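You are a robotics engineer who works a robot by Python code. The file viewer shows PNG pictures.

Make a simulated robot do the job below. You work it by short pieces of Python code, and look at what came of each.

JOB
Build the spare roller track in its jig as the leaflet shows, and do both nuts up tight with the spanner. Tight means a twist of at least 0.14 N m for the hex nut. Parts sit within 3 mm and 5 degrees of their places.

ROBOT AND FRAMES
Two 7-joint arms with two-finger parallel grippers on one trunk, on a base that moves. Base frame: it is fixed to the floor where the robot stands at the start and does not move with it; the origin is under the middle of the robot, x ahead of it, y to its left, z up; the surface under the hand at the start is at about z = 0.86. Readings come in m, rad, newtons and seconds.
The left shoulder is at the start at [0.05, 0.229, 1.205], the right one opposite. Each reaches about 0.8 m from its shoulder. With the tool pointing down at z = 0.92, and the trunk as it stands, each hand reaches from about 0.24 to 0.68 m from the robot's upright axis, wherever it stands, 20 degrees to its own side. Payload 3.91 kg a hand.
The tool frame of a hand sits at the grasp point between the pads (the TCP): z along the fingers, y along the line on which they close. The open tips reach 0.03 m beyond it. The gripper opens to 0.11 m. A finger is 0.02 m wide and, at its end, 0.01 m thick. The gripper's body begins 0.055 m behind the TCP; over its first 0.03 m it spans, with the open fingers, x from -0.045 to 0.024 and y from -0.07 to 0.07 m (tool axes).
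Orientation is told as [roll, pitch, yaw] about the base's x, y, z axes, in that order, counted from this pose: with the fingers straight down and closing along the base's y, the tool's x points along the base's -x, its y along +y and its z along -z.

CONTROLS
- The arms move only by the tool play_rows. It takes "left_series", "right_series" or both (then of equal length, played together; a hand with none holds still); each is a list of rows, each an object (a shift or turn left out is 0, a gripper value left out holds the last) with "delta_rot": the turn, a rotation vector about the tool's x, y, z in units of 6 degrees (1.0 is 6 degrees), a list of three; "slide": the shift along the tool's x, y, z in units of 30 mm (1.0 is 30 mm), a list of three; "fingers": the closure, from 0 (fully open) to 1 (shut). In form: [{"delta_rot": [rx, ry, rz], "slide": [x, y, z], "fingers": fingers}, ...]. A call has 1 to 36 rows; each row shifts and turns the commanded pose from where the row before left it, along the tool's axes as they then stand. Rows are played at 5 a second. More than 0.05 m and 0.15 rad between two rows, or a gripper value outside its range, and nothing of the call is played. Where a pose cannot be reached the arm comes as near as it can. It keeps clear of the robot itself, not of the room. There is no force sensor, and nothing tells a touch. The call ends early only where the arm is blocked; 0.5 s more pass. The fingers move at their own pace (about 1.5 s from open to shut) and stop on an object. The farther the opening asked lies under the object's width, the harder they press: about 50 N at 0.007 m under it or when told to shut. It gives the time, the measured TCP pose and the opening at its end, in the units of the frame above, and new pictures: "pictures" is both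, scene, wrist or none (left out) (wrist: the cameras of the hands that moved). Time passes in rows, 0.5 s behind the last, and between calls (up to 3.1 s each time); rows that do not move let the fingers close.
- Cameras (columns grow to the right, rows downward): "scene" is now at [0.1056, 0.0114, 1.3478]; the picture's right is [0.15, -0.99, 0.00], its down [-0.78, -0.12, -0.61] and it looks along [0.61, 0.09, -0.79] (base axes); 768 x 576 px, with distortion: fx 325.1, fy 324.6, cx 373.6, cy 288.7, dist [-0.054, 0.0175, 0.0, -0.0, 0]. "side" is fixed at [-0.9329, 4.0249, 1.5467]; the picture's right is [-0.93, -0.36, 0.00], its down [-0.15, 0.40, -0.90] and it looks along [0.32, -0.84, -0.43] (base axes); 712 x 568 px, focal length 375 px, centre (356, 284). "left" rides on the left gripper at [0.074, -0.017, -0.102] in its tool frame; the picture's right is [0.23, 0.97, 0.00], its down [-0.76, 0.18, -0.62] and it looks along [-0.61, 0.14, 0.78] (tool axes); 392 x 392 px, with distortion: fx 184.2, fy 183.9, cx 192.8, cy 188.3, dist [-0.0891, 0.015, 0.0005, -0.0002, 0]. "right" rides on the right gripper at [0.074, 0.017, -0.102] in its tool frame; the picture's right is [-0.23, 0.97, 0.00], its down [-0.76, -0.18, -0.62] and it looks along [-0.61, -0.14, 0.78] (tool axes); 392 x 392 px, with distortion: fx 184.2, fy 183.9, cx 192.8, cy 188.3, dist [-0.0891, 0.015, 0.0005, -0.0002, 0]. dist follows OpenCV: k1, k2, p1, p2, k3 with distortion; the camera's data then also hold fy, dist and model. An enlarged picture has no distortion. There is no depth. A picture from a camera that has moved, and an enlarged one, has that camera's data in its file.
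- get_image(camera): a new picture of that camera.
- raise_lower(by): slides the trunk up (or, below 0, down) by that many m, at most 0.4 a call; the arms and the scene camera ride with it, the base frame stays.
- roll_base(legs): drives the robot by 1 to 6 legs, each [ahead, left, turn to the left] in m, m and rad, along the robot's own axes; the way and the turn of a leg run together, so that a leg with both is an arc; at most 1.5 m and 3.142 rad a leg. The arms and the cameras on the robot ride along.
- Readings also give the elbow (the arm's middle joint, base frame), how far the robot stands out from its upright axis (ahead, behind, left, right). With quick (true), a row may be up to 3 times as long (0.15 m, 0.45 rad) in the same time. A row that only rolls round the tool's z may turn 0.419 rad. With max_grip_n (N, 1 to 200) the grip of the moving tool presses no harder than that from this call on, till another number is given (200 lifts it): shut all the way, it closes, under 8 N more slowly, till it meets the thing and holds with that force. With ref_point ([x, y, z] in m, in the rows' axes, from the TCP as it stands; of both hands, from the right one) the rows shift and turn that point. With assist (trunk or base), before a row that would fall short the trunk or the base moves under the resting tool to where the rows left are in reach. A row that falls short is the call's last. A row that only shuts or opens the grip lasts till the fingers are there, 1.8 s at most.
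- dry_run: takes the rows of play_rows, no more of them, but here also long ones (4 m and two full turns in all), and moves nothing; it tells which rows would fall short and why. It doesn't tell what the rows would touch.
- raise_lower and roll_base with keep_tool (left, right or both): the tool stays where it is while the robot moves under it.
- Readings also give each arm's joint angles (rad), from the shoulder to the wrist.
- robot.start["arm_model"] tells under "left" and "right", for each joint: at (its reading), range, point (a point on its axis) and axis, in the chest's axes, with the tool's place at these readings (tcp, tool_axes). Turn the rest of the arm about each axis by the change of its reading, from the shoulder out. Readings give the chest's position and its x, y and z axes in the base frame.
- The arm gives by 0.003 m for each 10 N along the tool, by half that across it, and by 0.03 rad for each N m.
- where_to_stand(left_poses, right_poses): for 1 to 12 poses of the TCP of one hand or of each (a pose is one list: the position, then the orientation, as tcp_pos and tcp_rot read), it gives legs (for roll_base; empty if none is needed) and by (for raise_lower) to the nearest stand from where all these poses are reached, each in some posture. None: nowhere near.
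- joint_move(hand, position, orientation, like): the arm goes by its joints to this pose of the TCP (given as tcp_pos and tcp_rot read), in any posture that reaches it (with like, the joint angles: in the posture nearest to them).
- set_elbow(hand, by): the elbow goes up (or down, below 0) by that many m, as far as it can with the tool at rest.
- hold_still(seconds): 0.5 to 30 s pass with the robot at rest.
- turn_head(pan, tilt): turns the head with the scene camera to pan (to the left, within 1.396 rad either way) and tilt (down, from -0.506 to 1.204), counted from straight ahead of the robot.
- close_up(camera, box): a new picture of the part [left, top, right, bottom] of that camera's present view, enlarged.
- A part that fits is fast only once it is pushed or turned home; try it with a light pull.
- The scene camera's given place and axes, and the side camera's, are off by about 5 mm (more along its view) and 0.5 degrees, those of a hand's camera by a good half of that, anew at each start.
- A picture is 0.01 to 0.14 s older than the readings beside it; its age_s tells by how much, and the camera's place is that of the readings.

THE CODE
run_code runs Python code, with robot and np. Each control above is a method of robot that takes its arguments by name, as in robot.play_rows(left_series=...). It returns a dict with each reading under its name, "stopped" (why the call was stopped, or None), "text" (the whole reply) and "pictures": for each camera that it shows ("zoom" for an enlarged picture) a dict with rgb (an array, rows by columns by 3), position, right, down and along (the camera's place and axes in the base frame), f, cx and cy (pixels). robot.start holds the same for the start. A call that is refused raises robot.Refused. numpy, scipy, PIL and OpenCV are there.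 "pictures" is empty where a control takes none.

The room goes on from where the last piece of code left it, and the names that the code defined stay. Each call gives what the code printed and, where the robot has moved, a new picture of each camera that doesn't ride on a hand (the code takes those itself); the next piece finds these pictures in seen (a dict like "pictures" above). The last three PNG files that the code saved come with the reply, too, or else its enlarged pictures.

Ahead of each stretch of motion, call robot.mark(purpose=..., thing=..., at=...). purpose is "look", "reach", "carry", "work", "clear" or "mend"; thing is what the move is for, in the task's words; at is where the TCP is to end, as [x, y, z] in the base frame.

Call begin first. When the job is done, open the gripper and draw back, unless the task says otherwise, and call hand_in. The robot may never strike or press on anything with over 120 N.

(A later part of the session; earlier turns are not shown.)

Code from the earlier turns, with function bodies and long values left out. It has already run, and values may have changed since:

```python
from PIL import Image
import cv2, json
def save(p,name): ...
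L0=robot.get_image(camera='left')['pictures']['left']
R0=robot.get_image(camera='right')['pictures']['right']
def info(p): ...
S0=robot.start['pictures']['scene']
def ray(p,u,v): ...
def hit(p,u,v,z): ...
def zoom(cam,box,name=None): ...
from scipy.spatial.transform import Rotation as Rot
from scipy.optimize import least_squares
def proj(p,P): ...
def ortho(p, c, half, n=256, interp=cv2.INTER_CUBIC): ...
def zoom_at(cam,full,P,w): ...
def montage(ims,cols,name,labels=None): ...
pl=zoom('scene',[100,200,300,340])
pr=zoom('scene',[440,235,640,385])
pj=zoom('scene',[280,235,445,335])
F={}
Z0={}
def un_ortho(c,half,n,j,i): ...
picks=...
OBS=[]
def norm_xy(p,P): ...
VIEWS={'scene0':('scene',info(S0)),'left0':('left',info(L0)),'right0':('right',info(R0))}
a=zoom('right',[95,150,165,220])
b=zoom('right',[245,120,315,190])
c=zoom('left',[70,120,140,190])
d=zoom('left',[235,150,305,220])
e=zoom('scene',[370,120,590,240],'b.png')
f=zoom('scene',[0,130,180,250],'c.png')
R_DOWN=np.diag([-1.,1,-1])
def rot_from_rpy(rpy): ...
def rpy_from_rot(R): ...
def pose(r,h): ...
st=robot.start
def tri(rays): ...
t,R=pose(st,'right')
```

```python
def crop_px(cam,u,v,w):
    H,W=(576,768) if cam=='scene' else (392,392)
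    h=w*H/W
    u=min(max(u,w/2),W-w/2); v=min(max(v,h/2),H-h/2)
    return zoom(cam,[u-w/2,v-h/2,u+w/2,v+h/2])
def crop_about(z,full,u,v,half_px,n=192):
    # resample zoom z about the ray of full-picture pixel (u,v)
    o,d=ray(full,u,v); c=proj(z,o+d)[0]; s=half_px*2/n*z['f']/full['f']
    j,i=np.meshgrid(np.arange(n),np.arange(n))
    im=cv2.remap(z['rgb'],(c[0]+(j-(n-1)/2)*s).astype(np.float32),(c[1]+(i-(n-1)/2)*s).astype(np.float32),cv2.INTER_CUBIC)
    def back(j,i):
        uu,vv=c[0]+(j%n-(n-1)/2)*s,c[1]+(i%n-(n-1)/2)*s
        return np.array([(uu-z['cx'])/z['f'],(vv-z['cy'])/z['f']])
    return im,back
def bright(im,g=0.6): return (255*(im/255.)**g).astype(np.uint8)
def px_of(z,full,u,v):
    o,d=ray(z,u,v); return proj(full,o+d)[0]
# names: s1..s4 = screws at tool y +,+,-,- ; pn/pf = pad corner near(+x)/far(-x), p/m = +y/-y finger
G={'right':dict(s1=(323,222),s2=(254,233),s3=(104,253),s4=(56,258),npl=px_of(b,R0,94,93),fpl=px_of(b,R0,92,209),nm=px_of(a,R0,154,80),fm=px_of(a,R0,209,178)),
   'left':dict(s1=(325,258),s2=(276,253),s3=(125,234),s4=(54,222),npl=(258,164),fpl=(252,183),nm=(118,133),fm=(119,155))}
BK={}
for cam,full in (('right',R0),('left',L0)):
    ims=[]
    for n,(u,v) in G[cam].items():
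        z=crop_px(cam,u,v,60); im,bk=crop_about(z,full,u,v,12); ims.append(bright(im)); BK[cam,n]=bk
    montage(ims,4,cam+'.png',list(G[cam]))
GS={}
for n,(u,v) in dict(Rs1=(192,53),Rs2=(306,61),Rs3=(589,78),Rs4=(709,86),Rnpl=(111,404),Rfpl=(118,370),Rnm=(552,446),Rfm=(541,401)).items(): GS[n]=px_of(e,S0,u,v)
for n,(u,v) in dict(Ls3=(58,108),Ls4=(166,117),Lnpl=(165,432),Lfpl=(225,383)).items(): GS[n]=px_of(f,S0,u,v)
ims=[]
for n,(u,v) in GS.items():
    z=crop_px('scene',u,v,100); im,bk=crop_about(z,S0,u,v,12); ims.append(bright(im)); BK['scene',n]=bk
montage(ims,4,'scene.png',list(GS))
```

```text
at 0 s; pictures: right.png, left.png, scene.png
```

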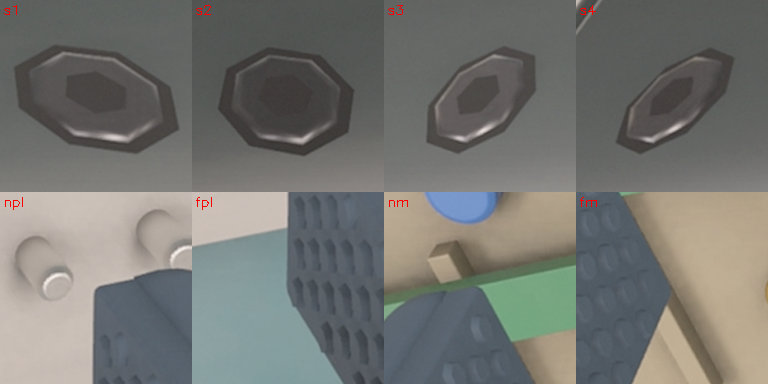

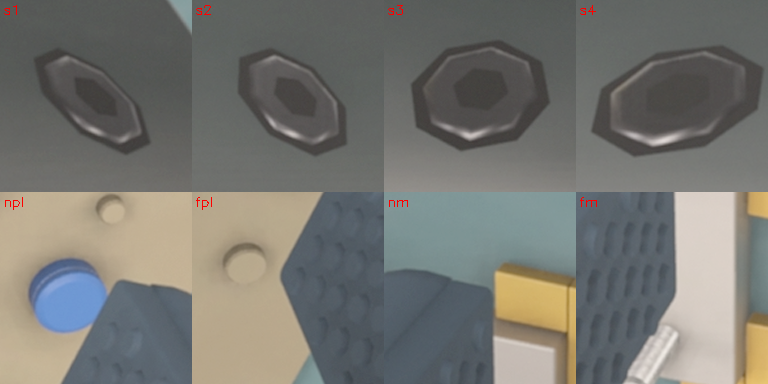

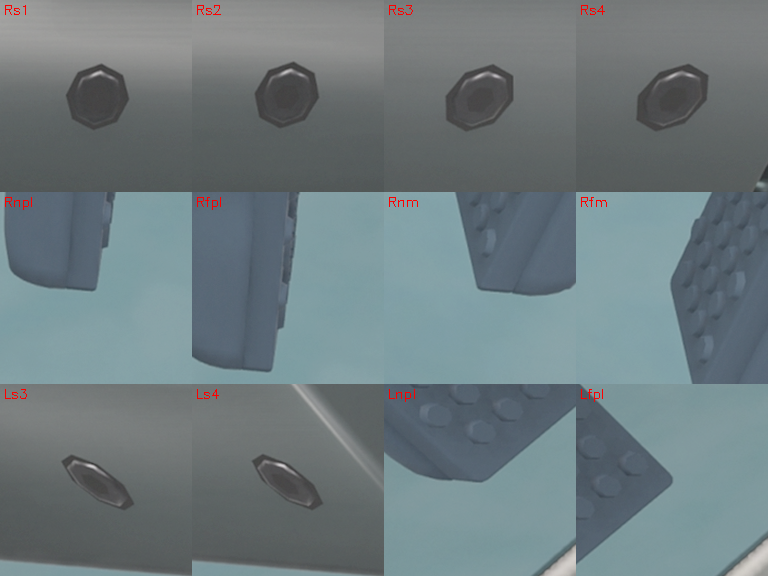

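```python
TOBS=[]  # (view, hand, posekey, feature, xy)
pk={'right':dict(s1=(96,94),s2=(286,97),s3=(478,95),s4=(672,97),npl=(94,287),fpl=(287,290),nm=(481,286),fm=(671,289)),
'left':dict(s1=(96,97),s2=(295,97),s3=(481,89),s4=(678,93),npl=(118,280),fpl=(279,274),nm=(493,289),fm=(676,298)),
'scene':dict(Rs1=(97,99),Rs2=(286,97),Rs3=(480,99),Rs4=(673,99),Rnpl=(96,291),Rnm=(479,290),Rfm=(670,283),Ls3=(97,484),Ls4=(288,484),Lnpl=(484,482),Lfpl=(674,481))}
for cam in pk:
    for n,(j,i) in pk[cam].items():
        xy=BK[cam,n](j,i)
        if cam=='scene': TOBS.append(('scene0',('right0' if n[0]=='R' else 'left0'),n[1:],xy))
        else: TOBS.append((cam+'0',cam+'0',n,xy))
def camR(p): return np.stack([p['right'],p['down'],p['along']],1)
def orth(R):
    U,_,V=np.linalg.svd(R); return U@V
Rl=np.array([[0.2267,-0.7607,-0.6083],[0.9739,0.1761,0.1426],[-0.0013,-0.6249,0.7807]]); Rr=np.array([[-0.2273,-0.762,-0.6064],[0.9738,-0.1792,-0.14],[-0.0019,-0.6223,0.7828]])
Mn=np.diag([1,-1,1.]); Rl=orth((Rl+Mn@Rr@np.diag([-1,1,1.]))/2); Rr=Mn@Rl@np.diag([-1,1,1.])
MOUNT0={'left':(np.array([0.074,-0.017,-0.102]),Rl),'right':(np.array([0.074,0.017,-0.102]),Rr)}
print(Rl.round(4))
HP={}  # hand pose readings per view: list of (t,R) estimates
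def hand_est(r,h,p):
    t,R=pose(r,h); mt,mR=MOUNT0[h]; R2=orth(camR(p))@mR.T; t2=p['position']-R2@mt
    return [(t,R),(t2,R2)]
HP['left0']=hand_est(st,'left',L0); HP['right0']=hand_est(st,'right',R0)
for k in HP: print(k,HP[k][1][0].round(4),rpy_from_rot(HP[k][1][1]).round(4))
def toolfeat(g):
    xs,y1,y2,zs,w,h,zt=g
    return dict(s1=[xs,y1,zs],s2=[xs,y2,zs],s3=[xs,-y2,zs],s4=[xs,-y1,zs],npl=[w,h,zt],fpl=[-w,h,zt],nm=[w,-h,zt],fm=[-w,-h,zt])
def rv(v): return Rot.from_rotvec(v).as_matrix()
def bundle(verbose=True):
    global CAL
    names=sorted({o[1] for o in OBS}); hv=list(HP)
    x0=np.concatenate([np.zeros(18),[0.023,0.047,0.026,-0.064,0.01,0.055,0.03],np.zeros(6*len(hv))]+[F[n] for n in names])
    def unpack(x):
        C={'scene':x[0:6],'left':x[6:12],'right':x[12:18]}; g=x[18:25]
        H={k:(HP[k][0][0]+x[25+6*i:28+6*i],rv(x[28+6*i:31+6*i])@HP[k][0][1]) for i,k in enumerate(hv)}
        o=25+6*len(hv); P={n:x[o+3*i:o+3*i+3] for i,n in enumerate(names)}
        M={h:(MOUNT0[h][0]+C[h][:3],rv(C[h][3:])@MOUNT0[h][1]) for h in ('left','right')}
        V={}
        for k,(cam,p) in VIEWS.items():
            if cam=='scene': V[k]=(p['position']+C['scene'][:3],rv(C['scene'][3:])@orth(camR(p)))
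            else: V[k]=(H[k][0]+H[k][1]@M[cam][0],H[k][1]@M[cam][1])
        return C,g,H,P,M,V
    def res(x,detail=False):
        C,g,H,P,M,V=unpack(x); out=[]; tf=toolfeat(g); lab=[]
        for v,n,xy in OBS:
            q=V[v][1].T@(P[n]-V[v][0]); out+=list((q[:2]/q[2]-xy)*q[2]/0.00025); lab+=[(v,n)]*2
        for v,k,n,xy in TOBS:
            q=V[v][1].T@(H[k][0]+H[k][1]@np.array(tf[n])-V[v][0]); out+=list((q[:2]/q[2]-xy)*q[2]/0.00015); lab+=[(v,k,n)]*2
        if detail: return out,lab
        out+=list(C['scene'][:3]/0.005)+list(C['scene'][3:]/0.007)
        for h in ('left','right'): out+=list(C[h][:3]/0.0025)+list(C[h][3:]/0.004)
        out+=[(g[4]-0.01)/0.0007,(g[5]-0.055)/0.001,(g[6]-0.03)/0.0007]
        for k in hv:
            for t,R in HP[k]: out+=list((H[k][0]-t)/0.0007)+list(Rot.from_matrix(H[k][1]@R.T).as_rotvec()/0.0015)
        for grp in (['l1','l2','l3','l4','r1','r2','r3','r4'],['j1','j2','j3','j4'],['p1','p2','p3','p4','p5'],['t1','t2']):
            zs=[P[n][2] for n in grp if n in P]
            if zs: out+=list((np.array(zs)-np.mean(zs))/0.00005)
        for a_,b_,c_,d_ in (['l1','l2','l3','l4'],['r1','r2','r3','r4'],['j1','j2','j3','j4']):
            out+=list((P[a_]+P[c_]-P[b_]-P[d_])[:2]/0.0001)+[(np.linalg.norm(P[a_]-P[c_])-np.linalg.norm(P[b_]-P[d_]))/0.0001]
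        return np.array(out)
    s=least_squares(res,x0,x_scale=0.001,loss='soft_l1',f_scale=2.0)
    C,g,H,P,M,V=unpack(s.x); CAL=dict(C=C,g=g,H=H,P=P,M=M,V=V)
    cov=np.linalg.inv(s.jac.T@s.jac); sd=np.sqrt(np.diag(cov))
    if verbose:
        print('cost',s.cost,'n',len(s.fun))
        for i,k in enumerate(C): print(k,C[k].round(4),'sd',sd[6*i:6*i+6].round(4))
        print('g',g.round(4))
        for i,k in enumerate(hv): print(k,s.x[25+6*i:31+6*i].round(4))
        o=25+6*len(hv)
        for i,n in enumerate(names): print(n,P[n].round(4),sd[o+3*i:o+3*i+3].round(4))
        o_,l_=res(s.x,True); print([(l,round(v,1)) for v,l in zip(o_,l_) if abs(v)>2])
bundle()
```

```text
[[ 2.270e-01 -7.613e-01 -6.074e-01]
 [ 9.739e-01  1.776e-01  1.413e-01]
 [ 3.000e-04 -6.236e-01  7.818e-01]]
left0 [0.3103 0.325  1.17  ] [ 0.0019 -0.0002  0.0007]
right0 [ 0.3518 -0.0364  1.193 ] [ 0.001  -0.0008 -0.0014]
cost 18.831046161476152 n 178
scene [ 0.0037  0.0007  0.0023  0.0009  0.0031 -0.0021] sd [0.0007 0.0006 0.0009 0.0005 0.0011 0.001 ]
left [-0.0026  0.0013  0.0032 -0.0037 -0.0015 -0.001 ] sd [0.0003 0.0001 0.0008 0.0008 0.0014 0.001 ]
right [-0.0026  0.      0.0026 -0.0039  0.0011 -0.0057] sd [0.0003 0.0001 0.0008 0.0007 0.0014 0.0009]
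g [ 0.0236  0.046   0.0252 -0.0649  0.0096  0.056   0.0296]
left0 [ 0.0002  0.0001  0.0003  0.0004 -0.0014  0.    ]
right0 [ 0.     -0.0009 -0.0002  0.0009  0.0014  0.0003]
j1 [0.5251 0.2115 0.868 ] [0.0008 0.0005 0.0011]
j2 [ 0.5252 -0.034   0.868 ] [0.0009 0.0007 0.0011]
j3 [ 0.4341 -0.0341  0.868 ] [0.0007 0.0006 0.0011]
j4 [0.4339 0.2114 0.868 ] [0.0006 0.0005 0.0011]
l1 [0.6025 0.5523 0.8679] [0.001  0.0011 0.0011]
l2 [0.6026 0.266  0.8679] [0.001  0.0006 0.0011]
l3 [0.3763 0.2659 0.8679] [0.0006 0.0005 0.0011]
l4 [0.3762 0.5522 0.8679] [0.0007 0.0011 0.0011]
r1 [ 0.6029 -0.0887  0.8679] [0.001  0.0008 0.0011]
r2 [ 0.603  -0.3553  0.8679] [0.0011 0.0014 0.0011]
r3 [ 0.3766 -0.3554  0.8679] [0.0008 0.0013 0.0011]
r4 [ 0.3765 -0.0888  0.8679] [0.0006 0.0007 0.0011]
[(('left0', 'left0', 'fm'), np.float64(-2.6))]
at 0 s; pictures: none, as the robot has not moved
```

```python
def setcam(p,t,R):
    q=dict(p); q['position']=np.array(t); q['right'],q['down'],q['along']=R[:,0],R[:,1],R[:,2]; return q
RS0=orth(camR(S0))
def fix(p,cam):
    R=orth(camR(p)); t=np.array(p['position'])
    if cam=='scene':
        c=CAL['C']['scene']; D=R@RS0.T
        return setcam(p,t+D@c[:3],rv(D@c[3:])@R)
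    mt,mR=MOUNT0[cam]; Rh=R@mR.T; th=t-Rh@mt; M=CAL['M'][cam]
    return setcam(p,th+Rh@M[0],Rh@M[1])
def fix0(p,cam): return setcam(p,*CAL['V'][cam+'0'])
FULL0={'scene':S0,'left':L0,'right':R0}
def z0(cam,P,w): return fix0(zoom_at(cam,fix0(FULL0[cam],cam),P,w),cam)
def grid(im,c,half,step=0.01):
    n=im.shape[0]; im=im.copy(); s=2*half/n
    for x in np.arange(np.ceil((c[0]-half)/step)*step,c[0]+half,step):
        i=int(round((c[0]-x)/s+(n-1)/2)); cv2.line(im,(0,i),(8,i),(255,0,0),1); cv2.putText(im,'%d'%round(x*1000),(10,i+4),0,0.35,(255,0,0),1)
    for y in np.arange(np.ceil((c[1]-half)/step)*step,c[1]+half,step):
        j=int(round((c[1]-y)/s+(n-1)/2)); cv2.line(im,(j,0),(j,8),(255,0,0),1); cv2.putText(im,'%d'%round(y*1000),(j-10,20),0,0.35,(255,0,0),1)
    return im
cL=[0.49,0.41,0.868]; cR=[0.49,-0.222,0.868]; cJ=[0.48,0.089,0.868]
Image.fromarray(grid(ortho(z0('left',cL,150),cL,0.15,1000),cL,0.15,0.02)).save('a.png')
Image.fromarray(grid(ortho(z0('scene',cR,220),cR,0.15,1000),cR,0.15,0.02)).save('b.png')
Image.fromarray(grid(ortho(z0('scene',cL,220),cL,0.15,1000),cL,0.15,0.02)).save('c.png')
```

```text
at 0 s; pictures: a.png, b.png, c.png
```

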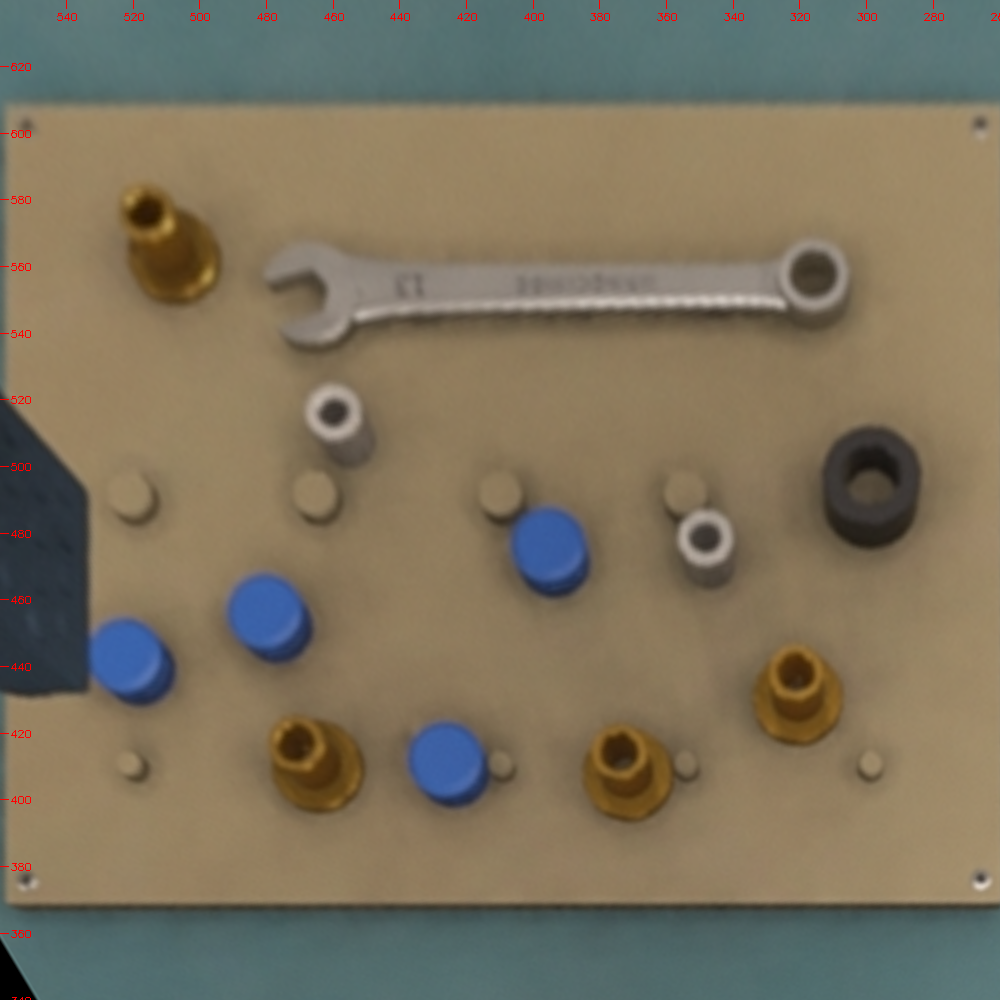

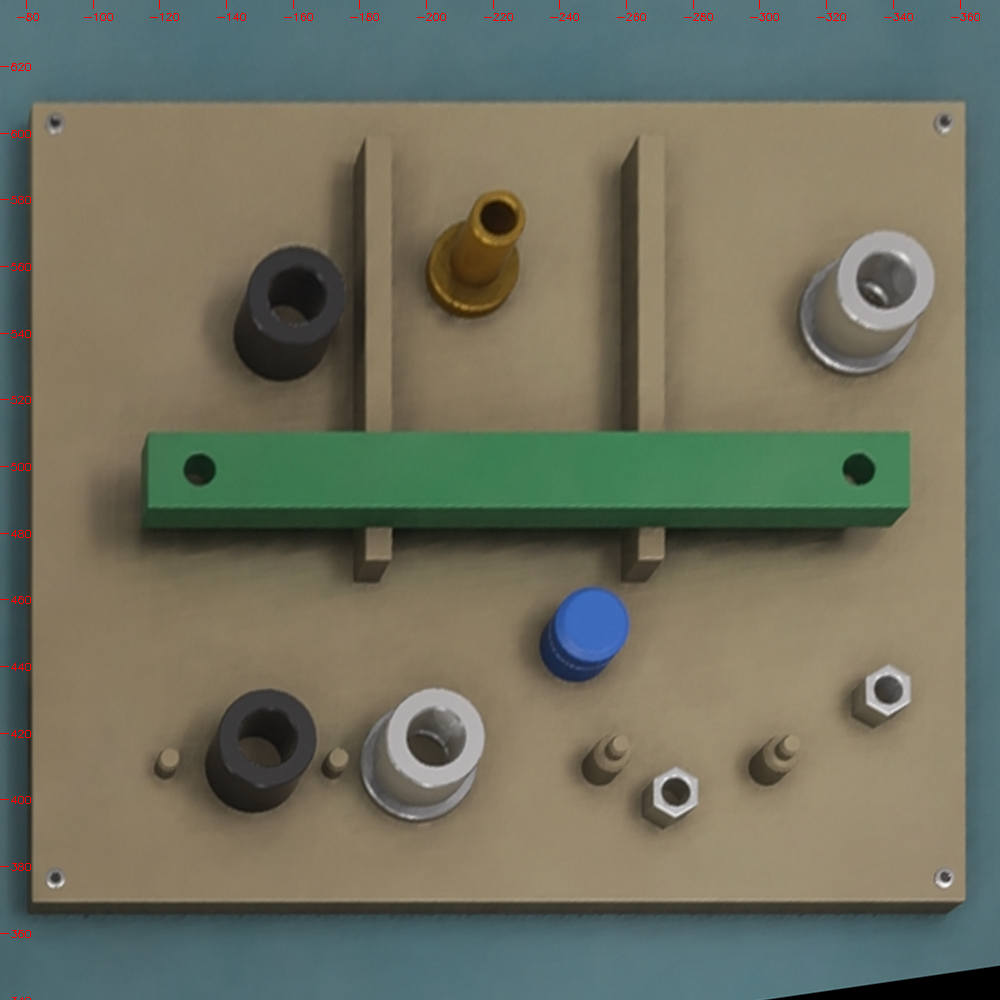

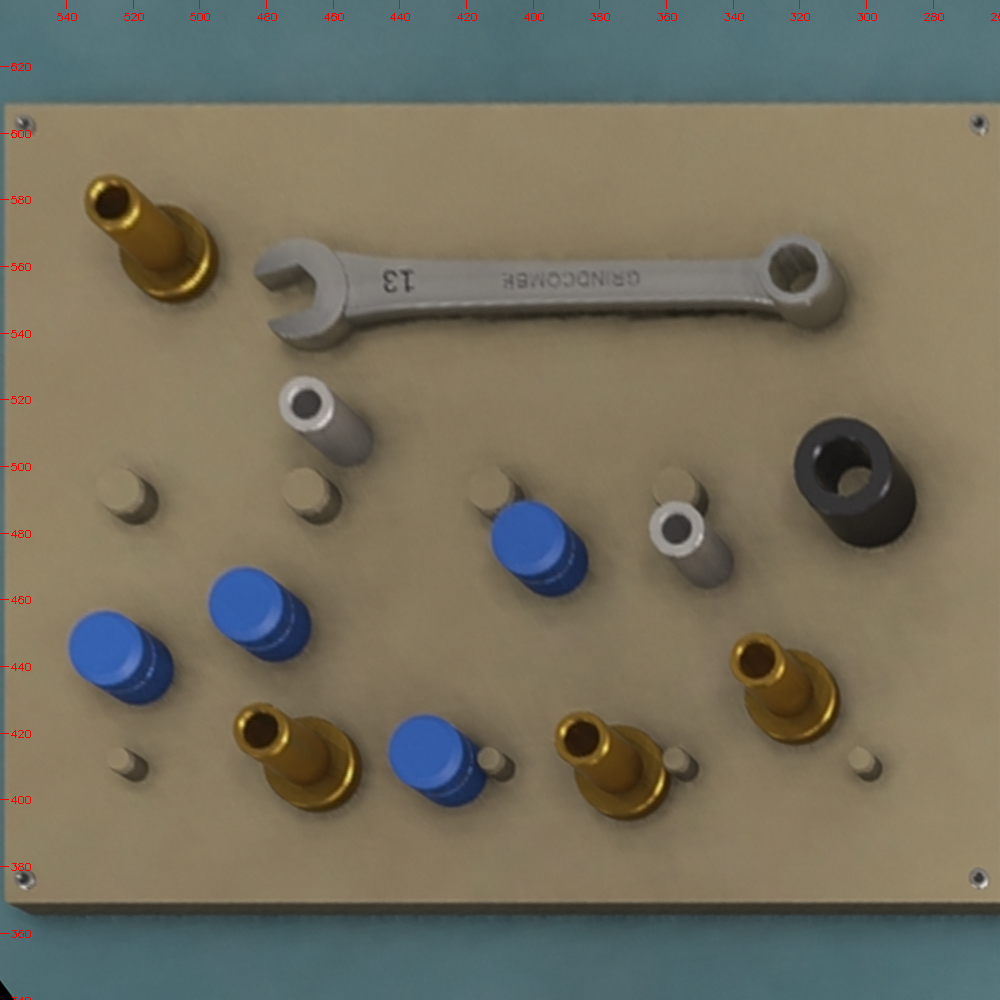

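```python
from scipy.ndimage import gaussian_filter1d, map_coordinates
def sample(p,P):
    uv=proj(p,P.reshape(-1,3)); im=p['rgb'].astype(np.float32)
    return np.stack([map_coordinates(im[...,k],[uv[:,1],uv[:,0]],order=1,mode='nearest') for k in range(3)],-1).reshape(P.shape[:-1]+(3,))
def fitcircle(p,c,r,search=0.0015,ang=None,fixr=False,iters=3,ax=None):
    c=np.array(c,float); ang=np.linspace(0,2*np.pi,72,endpoint=False) if ang is None else np.array(ang)
    e1,e2=(np.array([1.,0,0]),np.array([0,1.,0])) if ax is None else ax
    for it in range(iters):
        rr=np.arange(-search,search+1e-9,0.00005)
        U=np.outer(np.cos(ang),e1)+np.outer(np.sin(ang),e2)
        P=c+U[:,None,:]*(r+rr)[None,:,None]
        g=np.linalg.norm(gaussian_filter1d(sample(p,P),2.5,axis=1,order=1,mode='nearest'),axis=-1)
        k=g.argmax(1); w=np.minimum(g.max(1)/np.median(g.max(1)),1.0); rad=r+rr[k]
        pts=np.stack([np.cos(ang)*rad,np.sin(ang)*rad],1)
        s=least_squares(lambda x:w*(np.linalg.norm(pts-x[:2],axis=1)-(r if fixr else x[2]))+0*x[2],[0,0,r],loss='cauchy',f_scale=0.00015)
        c=c+s.x[0]*e1+s.x[1]*e2; r=r if fixr else s.x[2]; search=max(search*0.6,0.0005)
    return c,r,float(np.median(np.abs(s.fun)))
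def draw_circ(p,circs,im=None,col=(255,0,0)):
    im=p['rgb'].copy() if im is None else im
    for c,r in circs:
        a=np.linspace(0,2*np.pi,36,endpoint=False)
        for u,v in proj(p,np.array(c)+r*np.stack([np.cos(a),np.sin(a),0*a],1)):
            if 0<=u<im.shape[1]-1 and 0<=v<im.shape[0]-1: im[int(round(v)),int(round(u))]=col
    return im
def ortho_circ(p,c,half,n,circs):
    im=ortho(p,c,half,n); s=2*half/n
    for cc,r in circs:
        a=np.linspace(0,2*np.pi,24,endpoint=False)
        for P in np.array(cc)+r*np.stack([np.cos(a),np.sin(a),0*a],1):
            d=P-p['position']; Q=p['position']+d*(c[2]-p['position'][2])/d[2]
            i=int(round((c[0]-Q[0])/s+(n-1)/2)); j=int(round((c[1]-Q[1])/s+(n-1)/2))
            if 0<=i<n and 0<=j<n: im[i,j]=(255,0,0)
    return im
ZT=0.868
KIND={'bush':dict(h=0.0175,rt=0.0053,rb=0.013),'blk':dict(h=0.014,rt=0.0143,rb=0.0143),'flg':dict(h=0.014,rt=0.008,rb=0.017),'cap':dict(h=0.010,rt=0.011,rb=0.011),'spc':dict(h=0.015,rt=0.0043,rb=0.0075),'nut':dict(h=0.0065,rt=0.004,rb=0.007)}
def Lxy(j,i): return [0.49+(499.5-i)*0.0003,0.41-(j-499.5)*0.0003]
def Rxy(j,i): return [0.49+(499.5-i)*0.0003,-0.222-(j-499.5)*0.0003]
PARTS={'bush1':Lxy(796,700),'bush2':Lxy(626,777),'bush3':Lxy(318,768),'bush4':Lxy(176,259),'bush5':Rxy(471,273),
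'blk1':Lxy(869,501),'blk2':Rxy(252,765),'blk3':Rxy(281,334),'flg1':Rxy(416,766),'flg2':Rxy(855,319),
'cap1':Lxy(553,561),'cap2':Lxy(453,771),'cap3':Lxy(277,626),'cap4':Lxy(140,670),'cap5':Rxy(576,646),
'spc1':Lxy(709,563),'spc2':Lxy(349,442),'nut1':Rxy(664,803),'nut2':Rxy(874,701)}
ims=[];lab=[];PZ={}
for n,xy in PARTS.items():
    K=KIND[n[:-1]]; c=np.array(xy+[ZT+K['h']]); hc='left' if xy[1]>0.1 else 'right'
    rays=[];out=[]
    for cam,w in (('scene',100),(hc,56)):
        p=z0(cam,c,w); PZ[cam,n]=p
        cc,r,e_=fitcircle(p,c,K['rt']); rays.append((p['position'],(cc-p['position'])/np.linalg.norm(cc-p['position']))); out+=[cc[:2].round(4),round(r,4),round(e_*1000,2)]
        ims.append(ortho_circ(p,c,0.022,176,[(cc,r),([cc[0],cc[1],ZT],K['rb'])])); lab.append(n)
    P,res=tri(rays); print(n,*out,P.round(4),round(res[0],4))
montage(ims[:20],5,'a.png',lab[:20]); montage(ims[20:],6,'b.png',lab[20:])
```

```text
bush1 [0.4296 0.321 ] 0.0053 0.04 [0.4299 0.3209] 0.0058 0.04 [0.4297 0.3209 0.8856] 0.0001
bush2 [0.4069 0.3716] 0.0053 0.04 [0.4068 0.3715] 0.0054 0.09 [0.4068 0.3715 0.8857] 0.0
bush3 [0.4094 0.4644] 0.0052 0.05 [0.4092 0.4643] 0.0054 0.08 [0.4092 0.4642 0.8857] 0.0001
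bush4 [0.562  0.5074] 0.0052 0.08 [0.5618 0.5073] 0.0052 0.11 [0.5618 0.5073 0.8856] 0.0001
bush5 [ 0.5576 -0.213 ] 0.0053 0.04 [ 0.5577 -0.213 ] 0.0053 0.13 [ 0.5581 -0.2133  0.885 ] 0.0
blk1 [0.4884 0.2982] 0.0144 0.02 [0.4887 0.2992] 0.0144 0.06 [0.4896 0.2991 0.8806] 0.0
blk2 [ 0.4094 -0.1474] 0.0144 0.02 [ 0.4099 -0.1477] 0.0144 0.07 [ 0.4104 -0.1481  0.8805] 0.0001
blk3 [ 0.5383 -0.1559] 0.0144 0.04 [ 0.5393 -0.156 ] 0.014 0.11 [ 0.5417 -0.1572  0.8783] 0.0
flg1 [ 0.4099 -0.1967] 0.0088 0.02 [ 0.4101 -0.1967] 0.0088 0.04 [ 0.4103 -0.197   0.8814] 0.0
flg2 [ 0.5426 -0.3275] 0.0083 0.08 [ 0.5446 -0.3288] 0.0085 0.17 [ 0.5473 -0.3316  0.8773] 0.0006
cap1 [0.4708 0.3933] 0.0109 0.06 [0.4709 0.3937] 0.0109 0.07 [0.4713 0.3939 0.8773] 0.0
cap2 [0.4079 0.4234] 0.0109 0.05 [0.4082 0.4239] 0.0109 0.05 [0.4085 0.4242 0.8771] 0.0
cap3 [0.4513 0.4762] 0.0109 0.06 [0.4514 0.4767] 0.0109 0.06 [0.452  0.4771 0.877 ] 0.0
cap4 [0.4385 0.5174] 0.0109 0.04 [0.4386 0.5179] 0.0109 0.09 [0.4391 0.5183 0.8771] 0.0001
cap5 [ 0.4456 -0.2444] 0.0109 0.04 [ 0.4459 -0.2443] 0.0109 0.06 [ 0.4463 -0.2449  0.8769] 0.0001
spc1 [0.4695 0.346 ] 0.0044 0.04 [0.4697 0.347 ] 0.0045 0.05 [0.4708 0.3472 0.8813] 0.0
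spc2 [0.5058 0.4536] 0.0044 0.04 [0.5061 0.4547] 0.0044 0.05 [0.5075 0.4555 0.8809] 0.0
nut1 [ 0.3983 -0.2709] 0.0043 0.04 [ 0.3986 -0.2709] 0.0044 0.08 [ 0.3989 -0.2715  0.8736] 0.0
nut2 [ 0.4287 -0.3339] 0.0043 0.04 [ 0.4289 -0.3338] 0.0043 0.07 [ 0.4292 -0.3344  0.8737] 0.0
at 0 s; pictures: a.png, b.png
```

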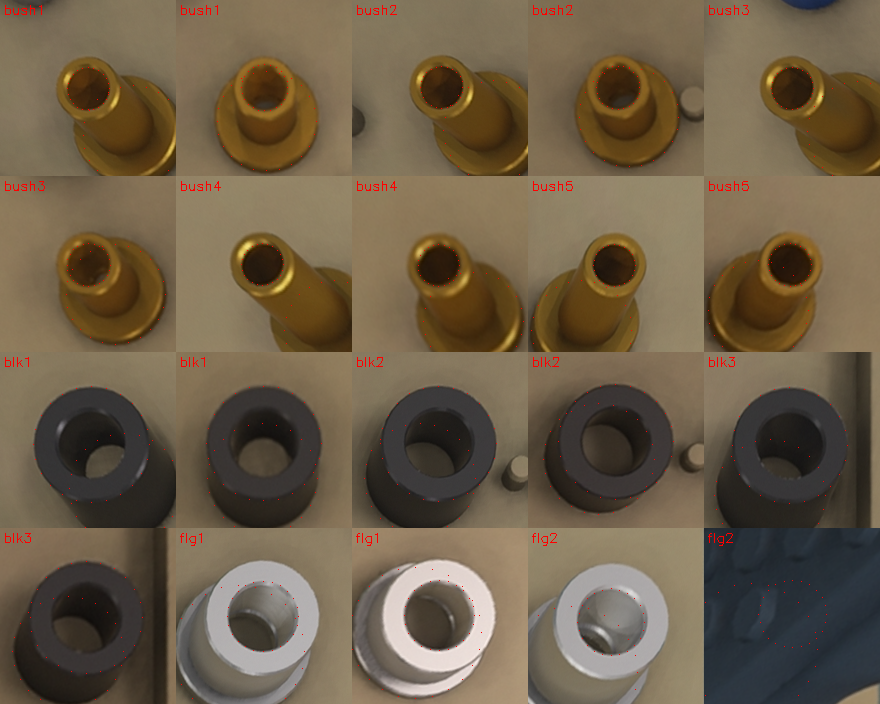

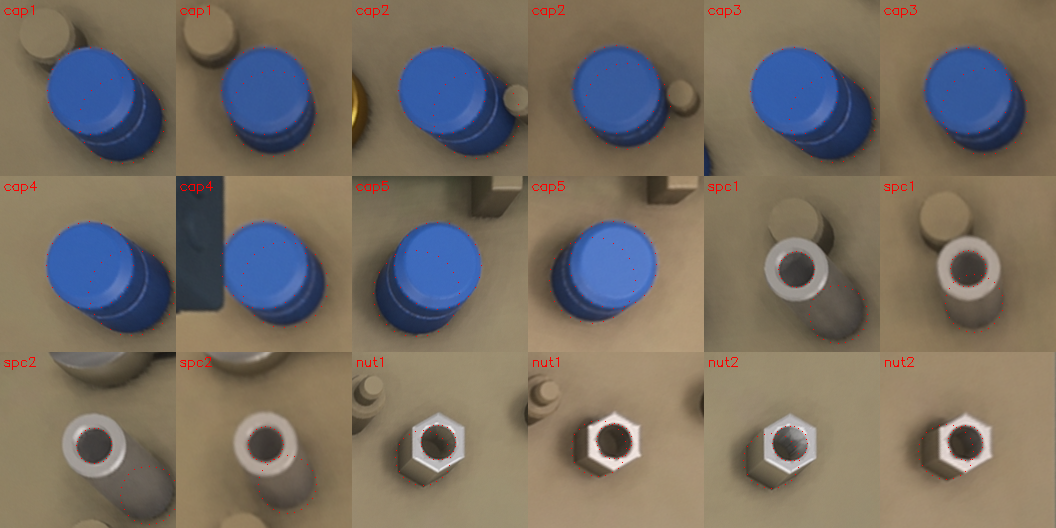

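```python
for k,h in dict(bush=0.0177,blk=0.0127,flg=0.013,cap=0.0091,spc=0.0132,nut=0.0058).items(): KIND[k]['h']=h
POS={}
for n,xy in PARTS.items():
    K=KIND[n[:-1]]; c=np.array(xy+[ZT+K['h']]); rt={'flg':0.0144,'blk':0.0144}.get(n[:-1],K['rt'])
    cc,r,e_=fitcircle(PZ['scene',n],c,rt); POS[n]=cc[:2].copy(); print(n,cc.round(4),round(r,4))
ims=[grid(ortho(z0(cam,cJ,w),[0.48,0.089,0.876],0.13,1040),cJ,0.13,0.02)[260:780] for cam,w in (('scene',160),('right',135),('left',150))]
Image.fromarray(ims[0]).save('a.png');Image.fromarray(ims[1]).save('b.png');Image.fromarray(ims[2]).save('c.png')
```

```text
bush1 [0.4295 0.3208 0.8857] 0.0053
bush2 [0.4068 0.3715 0.8857] 0.0053
bush3 [0.4093 0.4642 0.8857] 0.0052
bush4 [0.5618 0.5072 0.8857] 0.0052
bush5 [ 0.5574 -0.2129  0.8857] 0.0053
blk1 [0.4894 0.299  0.8807] 0.0145
blk2 [ 0.4102 -0.1478  0.8807] 0.0145
blk3 [ 0.5395 -0.1564  0.8807] 0.0144
flg1 [ 0.4105 -0.1971  0.881 ] 0.014
flg2 [ 0.5441 -0.3284  0.881 ] 0.014
cap1 [0.4715 0.394  0.8771] 0.0109
cap2 [0.4085 0.4242 0.8771] 0.0109
cap3 [0.452  0.4771 0.8771] 0.0109
cap4 [0.4391 0.5183 0.8771] 0.0109
cap5 [ 0.4462 -0.2449  0.8771] 0.0109
spc1 [0.4709 0.3473 0.8812] 0.0044
spc2 [0.5073 0.4553 0.8812] 0.0044
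nut1 [ 0.3988 -0.2714  0.8738] 0.0043
nut2 [ 0.4291 -0.3344  0.8738] 0.0043
at 0 s; pictures: a.png, b.png, c.png
```

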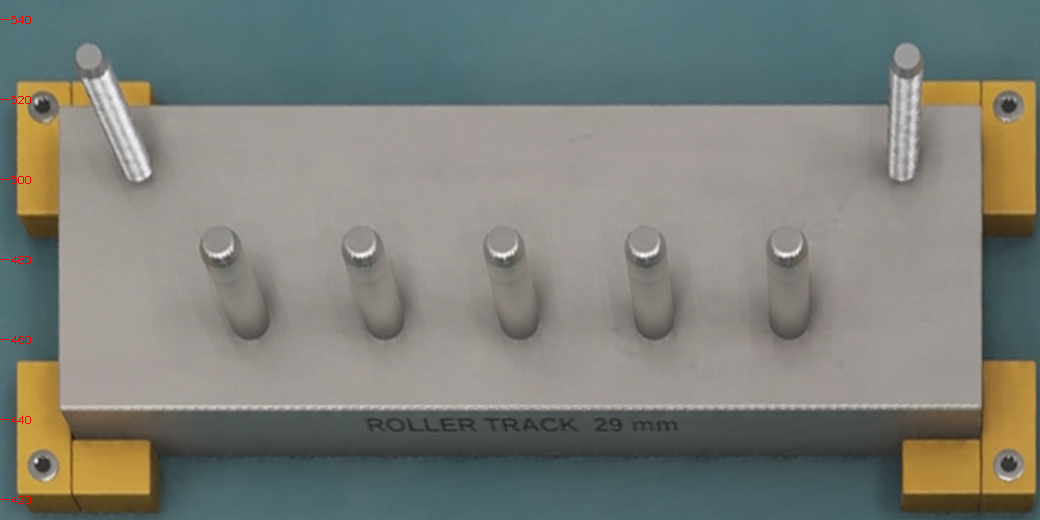

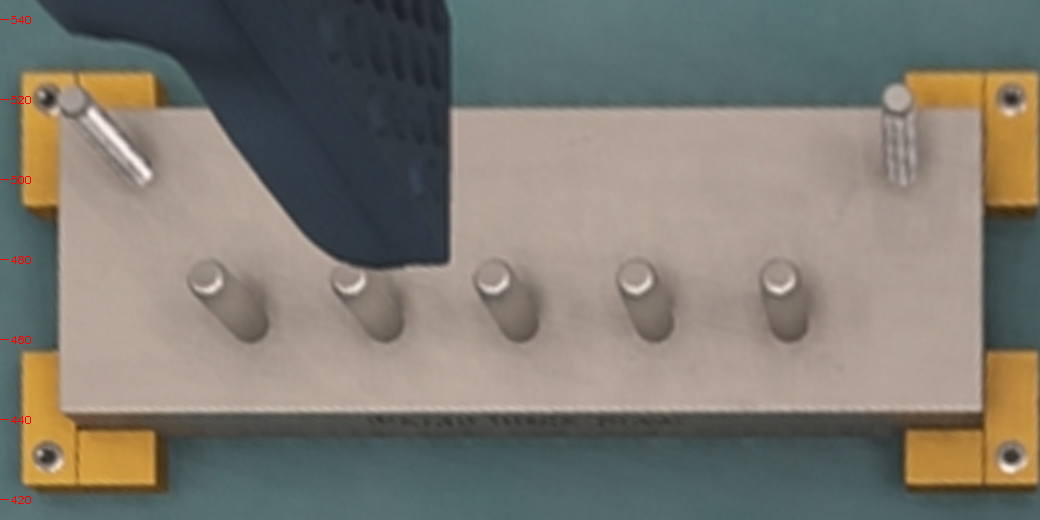

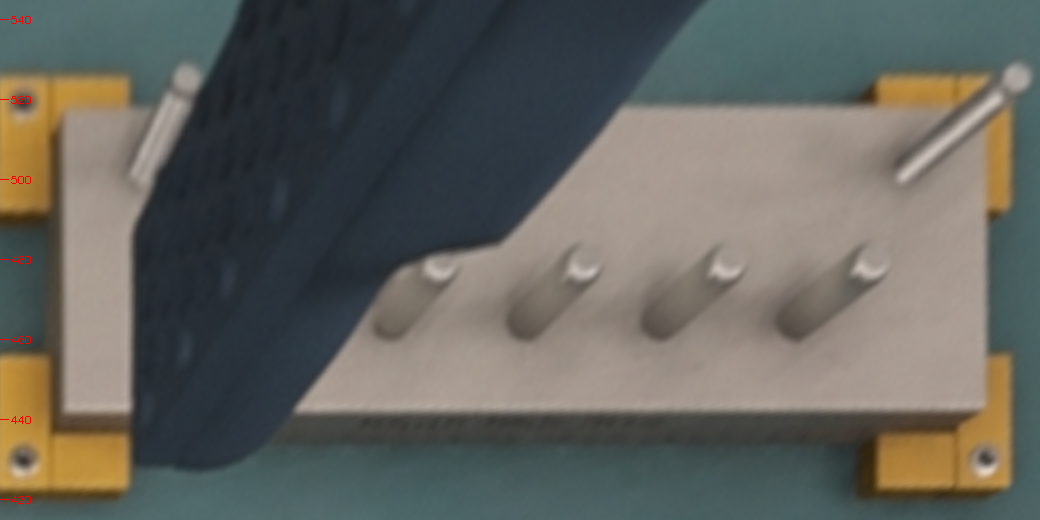

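```python
def Jp(j,i): return np.array([0.48+(519.5-260-i)*0.00025,0.089-(j-519.5)*0.00025,0.876])
pj_={'scene':dict(p1=(218,240),p2=(361,240),p3=(503,240),p4=(645,240),p5=(788,240),t1=(88,56),t2=(907,56)),
'right':dict(p1=(205,275),p3=(492,275),p4=(635,275),p5=(778,275),t1=(71,99),t2=(897,97)),
'left':dict(p3=(584,260),p4=(728,260),p5=(872,260),t1=(187,76),t2=(1017,76))}
ims=[];lab=[]
for n in pj_['scene']:
    cams=[c for c in pj_ if n in pj_[c]]
    rays=[]
    for c in cams:
        o=CAL['V'][c+'0'][0]; d=Jp(*pj_[c][n])-o; rays.append((o,d/np.linalg.norm(d)))
    P=tri(rays)[0] if len(rays)>1 else rays[0][0]+rays[0][1]*(0.902-rays[0][0][2])/rays[0][1][2]
    F[n]=P; rays2=[]; rs=[]
    for c in cams:
        p=z0(c,P,100 if c=='scene' else 56)
        cc,r,e_=fitcircle(p,P,0.0035 if n[0]=='p' else 0.003,search=0.0007); d=cc-p['position']; rays2.append((p['position'],d/np.linalg.norm(d))); rs.append(round(r,4))
        ims.append(ortho_circ(p,P,0.009,160,[(cc,r)])); lab.append(n+c[0])
        OBS.append((c+'0',n,norm_xy(p,cc)))
    print(n,P.round(4),rs,(tri(rays2)[0].round(4),np.round(tri(rays2)[1],4)) if len(rays2)>1 else '')
montage(ims,6,'a.png',lab)
bundle()
```

```text
p1 [0.4634 0.1556 0.903 ] [np.float64(0.0037), np.float64(0.0038)] (array([0.4638, 0.1561, 0.902 ]), array([0.0001, 0.0001]))
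p2 [0.4643 0.1222 0.902 ] [np.float64(0.0037)] 
p3 [0.4638 0.0886 0.9023] [np.float64(0.0037), np.float64(0.0039), np.float64(0.0037)] (array([0.4637, 0.0888, 0.9024]), array([0.0001, 0.0001, 0.0001]))
p4 [0.4638 0.0551 0.9024] [np.float64(0.0037), np.float64(0.0038), np.float64(0.0036)] (array([0.4637, 0.0553, 0.9025]), array([0.0001, 0.0002, 0.0001]))
p5 [0.4638 0.0215 0.9024] [np.float64(0.0037), np.float64(0.0038), np.float64(0.0036)] (array([0.4637, 0.0217, 0.9024]), array([0.0001, 0.0002, 0.0001]))
t1 [0.5012 0.1838 0.9093] [np.float64(0.003), np.float64(0.003), np.float64(0.003)] (array([0.5017, 0.184 , 0.9089]), array([0., 0., 0.]))
t2 [ 0.5017 -0.0065  0.9089] [np.float64(0.003), np.float64(0.003), np.float64(0.003)] (array([ 0.5018, -0.0064,  0.9088]), array([0.0001, 0.0001, 0.0001]))
cost 19.92595910643719 n 221
scene [ 0.0037  0.0006  0.0022  0.001   0.003  -0.0021] sd [0.0007 0.0006 0.0009 0.0005 0.0011 0.001 ]
left [-0.0026  0.0013  0.0033 -0.0037 -0.0016 -0.001 ] sd [0.0003 0.0001 0.0008 0.0008 0.0014 0.001 ]
right [-0.0027  0.      0.0027 -0.0039  0.0011 -0.0057] sd [0.0003 0.0001 0.0008 0.0007 0.0014 0.0009]
g [ 0.0236  0.046   0.0252 -0.0648  0.0095  0.056   0.0296]
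left0 [ 0.0003  0.0001  0.0003  0.0003 -0.0014  0.    ]
right0 [-0.     -0.0009 -0.0002  0.0009  0.0014  0.0003]
j1 [0.5251 0.2115 0.868 ] [0.0008 0.0005 0.0011]
j2 [ 0.5252 -0.034   0.868 ] [0.0008 0.0007 0.0011]
j3 [ 0.4341 -0.0341  0.868 ] [0.0007 0.0006 0.0011]
j4 [0.434  0.2114 0.868 ] [0.0006 0.0005 0.0011]
l1 [0.6025 0.5523 0.8679] [0.001  0.0011 0.0011]
l2 [0.6026 0.266  0.8679] [0.001  0.0006 0.0011]
l3 [0.3763 0.2659 0.8679] [0.0006 0.0005 0.0011]
l4 [0.3762 0.5522 0.8679] [0.0007 0.0011 0.0011]
p1 [0.4636 0.1559 0.9024] [0.0007 0.0005 0.0011]
p2 [0.4636 0.1223 0.9024] [0.0007 0.0005 0.0011]
p3 [0.4637 0.0888 0.9024] [0.0007 0.0005 0.0011]
p4 [0.4637 0.0553 0.9024] [0.0007 0.0005 0.0011]
p5 [0.4637 0.0217 0.9024] [0.0007 0.0006 0.0011]
r1 [ 0.6029 -0.0887  0.8679] [0.001  0.0008 0.0011]
r2 [ 0.603  -0.3552  0.8679] [0.0011 0.0014 0.0011]
r3 [ 0.3766 -0.3553  0.8679] [0.0008 0.0013 0.0011]
r4 [ 0.3765 -0.0888  0.8679] [0.0006 0.0007 0.0011]
t1 [0.5017 0.184  0.9088] [0.0007 0.0005 0.0011]
t2 [ 0.5018 -0.0064  0.9088] [0.0008 0.0006 0.0011]
[(('left0', 'left0', 'fm'), np.float64(-2.6))]
at 0 s; pictures: a.png
```

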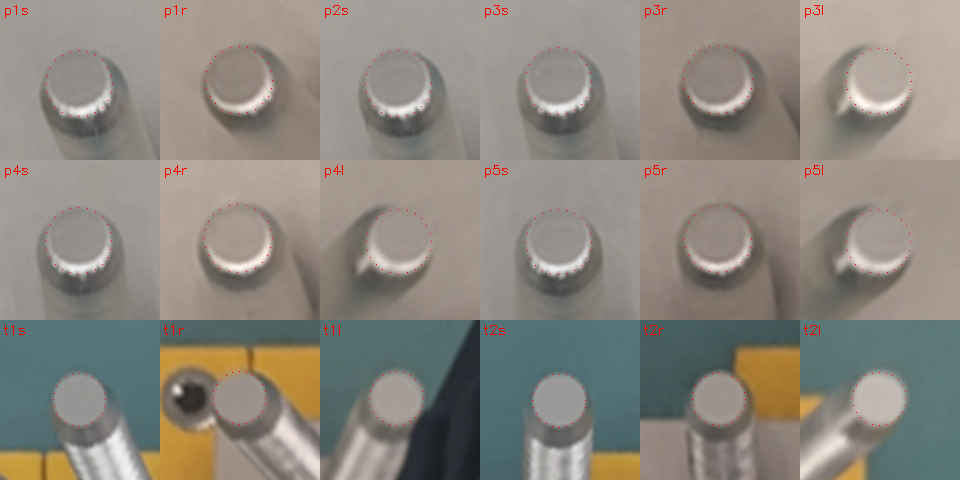

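```python
def Ryaw(deg): return rot_from_rpy([0,0,np.radians(deg)])
CMD={'left':[np.array([0.3106,0.3252,1.1699]),Ryaw(0),0.0],'right':[np.array([0.351,-0.0355,1.1925]),Ryaw(0),0.0]}
def fo(op): return float(np.clip(1-op/0.11,0,1))
def to_rows(h,poses):
    t,R,_=CMD[h]; rows=[]
    for p,Q,f in poses:
        rows.append({'slide':[float(v) for v in R.T@(p-t)/0.03],'delta_rot':[float(v) for v in Rot.from_matrix(R.T@Q).as_rotvec()/np.radians(6)],'fingers':float(f)})
        t,R=p,Q
    return rows
def plan(h,pts,R1=None,f1=None,rad=0.04,v=0.2,vend=None,vstart=None,rspan=(0.1,0.85),fspan=(0.0,0.6),acc=0.45,start=None,wmax=0.62):
    t0,R0_,f0=CMD[h] if start is None else start
    R1=R0_ if R1 is None else R1; f1=f0 if f1 is None else f1
    W=[np.array(t0,float)]+[np.array(p,float) for p in pts]; Q=[W[0]]
    for i in range(1,len(W)-1):
        a,b,c=W[i-1],W[i],W[i+1]; la,lc=np.linalg.norm(a-b),np.linalg.norm(c-b)
        ra=min(rad,la*(0.7 if i==1 else 0.5)); rc=min(rad,lc*(0.7 if i==len(W)-2 else 0.5))
        A=b+(a-b)/la*ra; C=b+(c-b)/lc*rc
        Q+=[(1-u)**2*A+2*u*(1-u)*b+u*u*C for u in np.linspace(0,1,15)]
    Q=np.array(Q+[W[-1]]); s=np.r_[0,np.cumsum(np.linalg.norm(np.diff(Q,axis=0),axis=1))]; Ls=s[-1]
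    ss=np.linspace(0,Ls,400); ds=ss[1]
    w=Rot.from_matrix(R0_.T@R1).as_rotvec()
    def sm(u,a,b,lin=0.5):
        x=np.clip((u-a)/(b-a),0,1); return lin*x+(1-lin)*x*x*(3-2*x)
    fr=sm(ss/Ls,*rspan); dw=np.abs(np.gradient(fr,ds))*np.linalg.norm(w)
    vl=np.minimum(v,wmax/np.maximum(dw,1e-9))
    if vend: vl[ss>Ls-vend[0]]=np.minimum(vl[ss>Ls-vend[0]],vend[1])
    if vstart: vl[ss<vstart[0]]=np.minimum(vl[ss<vstart[0]],vstart[1])
    vl[0]=vl[-1]=0
    for i in range(1,400): vl[i]=min(vl[i],np.sqrt(vl[i-1]**2+2*acc*ds))
    for i in range(398,-1,-1): vl[i]=min(vl[i],np.sqrt(vl[i+1]**2+2*acc*ds))
    T=np.r_[0,np.cumsum(2*ds/(vl[1:]+vl[:-1]))]; n=max(1,int(np.ceil(T[-1]/0.2)))
    out=[]
    for tt in np.linspace(0,T[-1],n+1)[1:]:
        x=np.interp(tt,T,ss)
        out.append((np.array([np.interp(x,s,Q[:,k]) for k in range(3)]),R0_@rv(w*sm(x/Ls,*rspan)),f0+(f1-f0)*sm(x/Ls,*fspan,lin=1)))
    return out
LAST=dict(st); LOG=[]
def report(r,hs):
    for h in hs:
        t,R=pose(r,h); print(h,'at',t,'err mm',((t-CMD[h][0])*1000).round(1),'rot err',Rot.from_matrix(R@CMD[h][1].T).as_rotvec().round(3),'open',r[h+'_opening'],'J',r[h+'_joint angles'])
    print('t',r['t'],'stopped',r['stopped'],'chest',r['chest position'])
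def play(left=None,right=None,quiet=False,**kw):
    global LAST
    S={h:list(p) for h,p in (('left',left),('right',right)) if p}
    n=max(len(p) for p in S.values())
    for h in S: S[h]+=[S[h][-1]]*(n-len(S[h]))
    for k in range(0,n,36):
        r=robot.play_rows(**{h+'_series':to_rows(h,S[h][k:k+36]) for h in S},**kw)
        for h in S: CMD[h]=list(S[h][k:k+36][-1])
        LAST=r
        if r['stopped']: print(r['text']); raise RuntimeError('stopped')
    LOG.append((list(S),{h:list(CMD[h]) for h in S},{k:v for k,v in r.items() if k!='pictures'}))
    if not quiet: report(r,S)
    return r
def dry(h,poses):
    r=robot.dry_run(**{h+'_series':to_rows(h,poses)}); print(r['text'])
PIN={i:CAL['P']['p%d'%i].copy() for i in range(1,6)}; STUD={i:CAL['P']['t%d'%i].copy() for i in (1,2)}
def P3(xy,z): return np.array([xy[0],xy[1],z])
seq=[P3(POS['bush1'],0.95),P3(POS['bush1'],0.90),P3(PIN[1],0.95),P3(POS['bush3'],0.90),P3(PIN[3],0.95),P3(POS['bush4'],0.90),P3(PIN[4],0.91),P3(POS['cap4'],0.90),P3(STUD[2],0.91)]
dry('left',[(p,Ryaw(90),0.7) for p in seq])
seq=[P3(POS['bush5'],0.95),P3(POS['bush5'],0.90),P3(PIN[5],0.95),P3(POS['flg2'],0.90),P3(PIN[1],0.91),P3(POS['nut1'],0.90),P3(STUD[1],0.93)]
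dry('right',[(p,Ryaw(-90),0.7) for p in seq])
```

```text
left hand would fall short: row 3, 5, 6, 7, 8, 9 (row 3: joint 1, 2 at its end (1 is at the shoulder); short by 0.035 m and 0.0 rad; another posture of the arm reaches the last pose; with assist the robot looks for a place from which the rows are in reach)
right hand would fall short: row 7 (row 7: joint 2 at its end (1 is at the shoulder); short by 0.03 m and 0.0 rad; no clear posture reaches the last pose from here; it does with the base 0.1 m ahead and 0.0 to the left; it does with the tool turned by [0.524, 0.0, 0.0] rad about the base axes; with assist the robot looks for a place from which the rows are in reach)
at 0 s; pictures: scene, side
```

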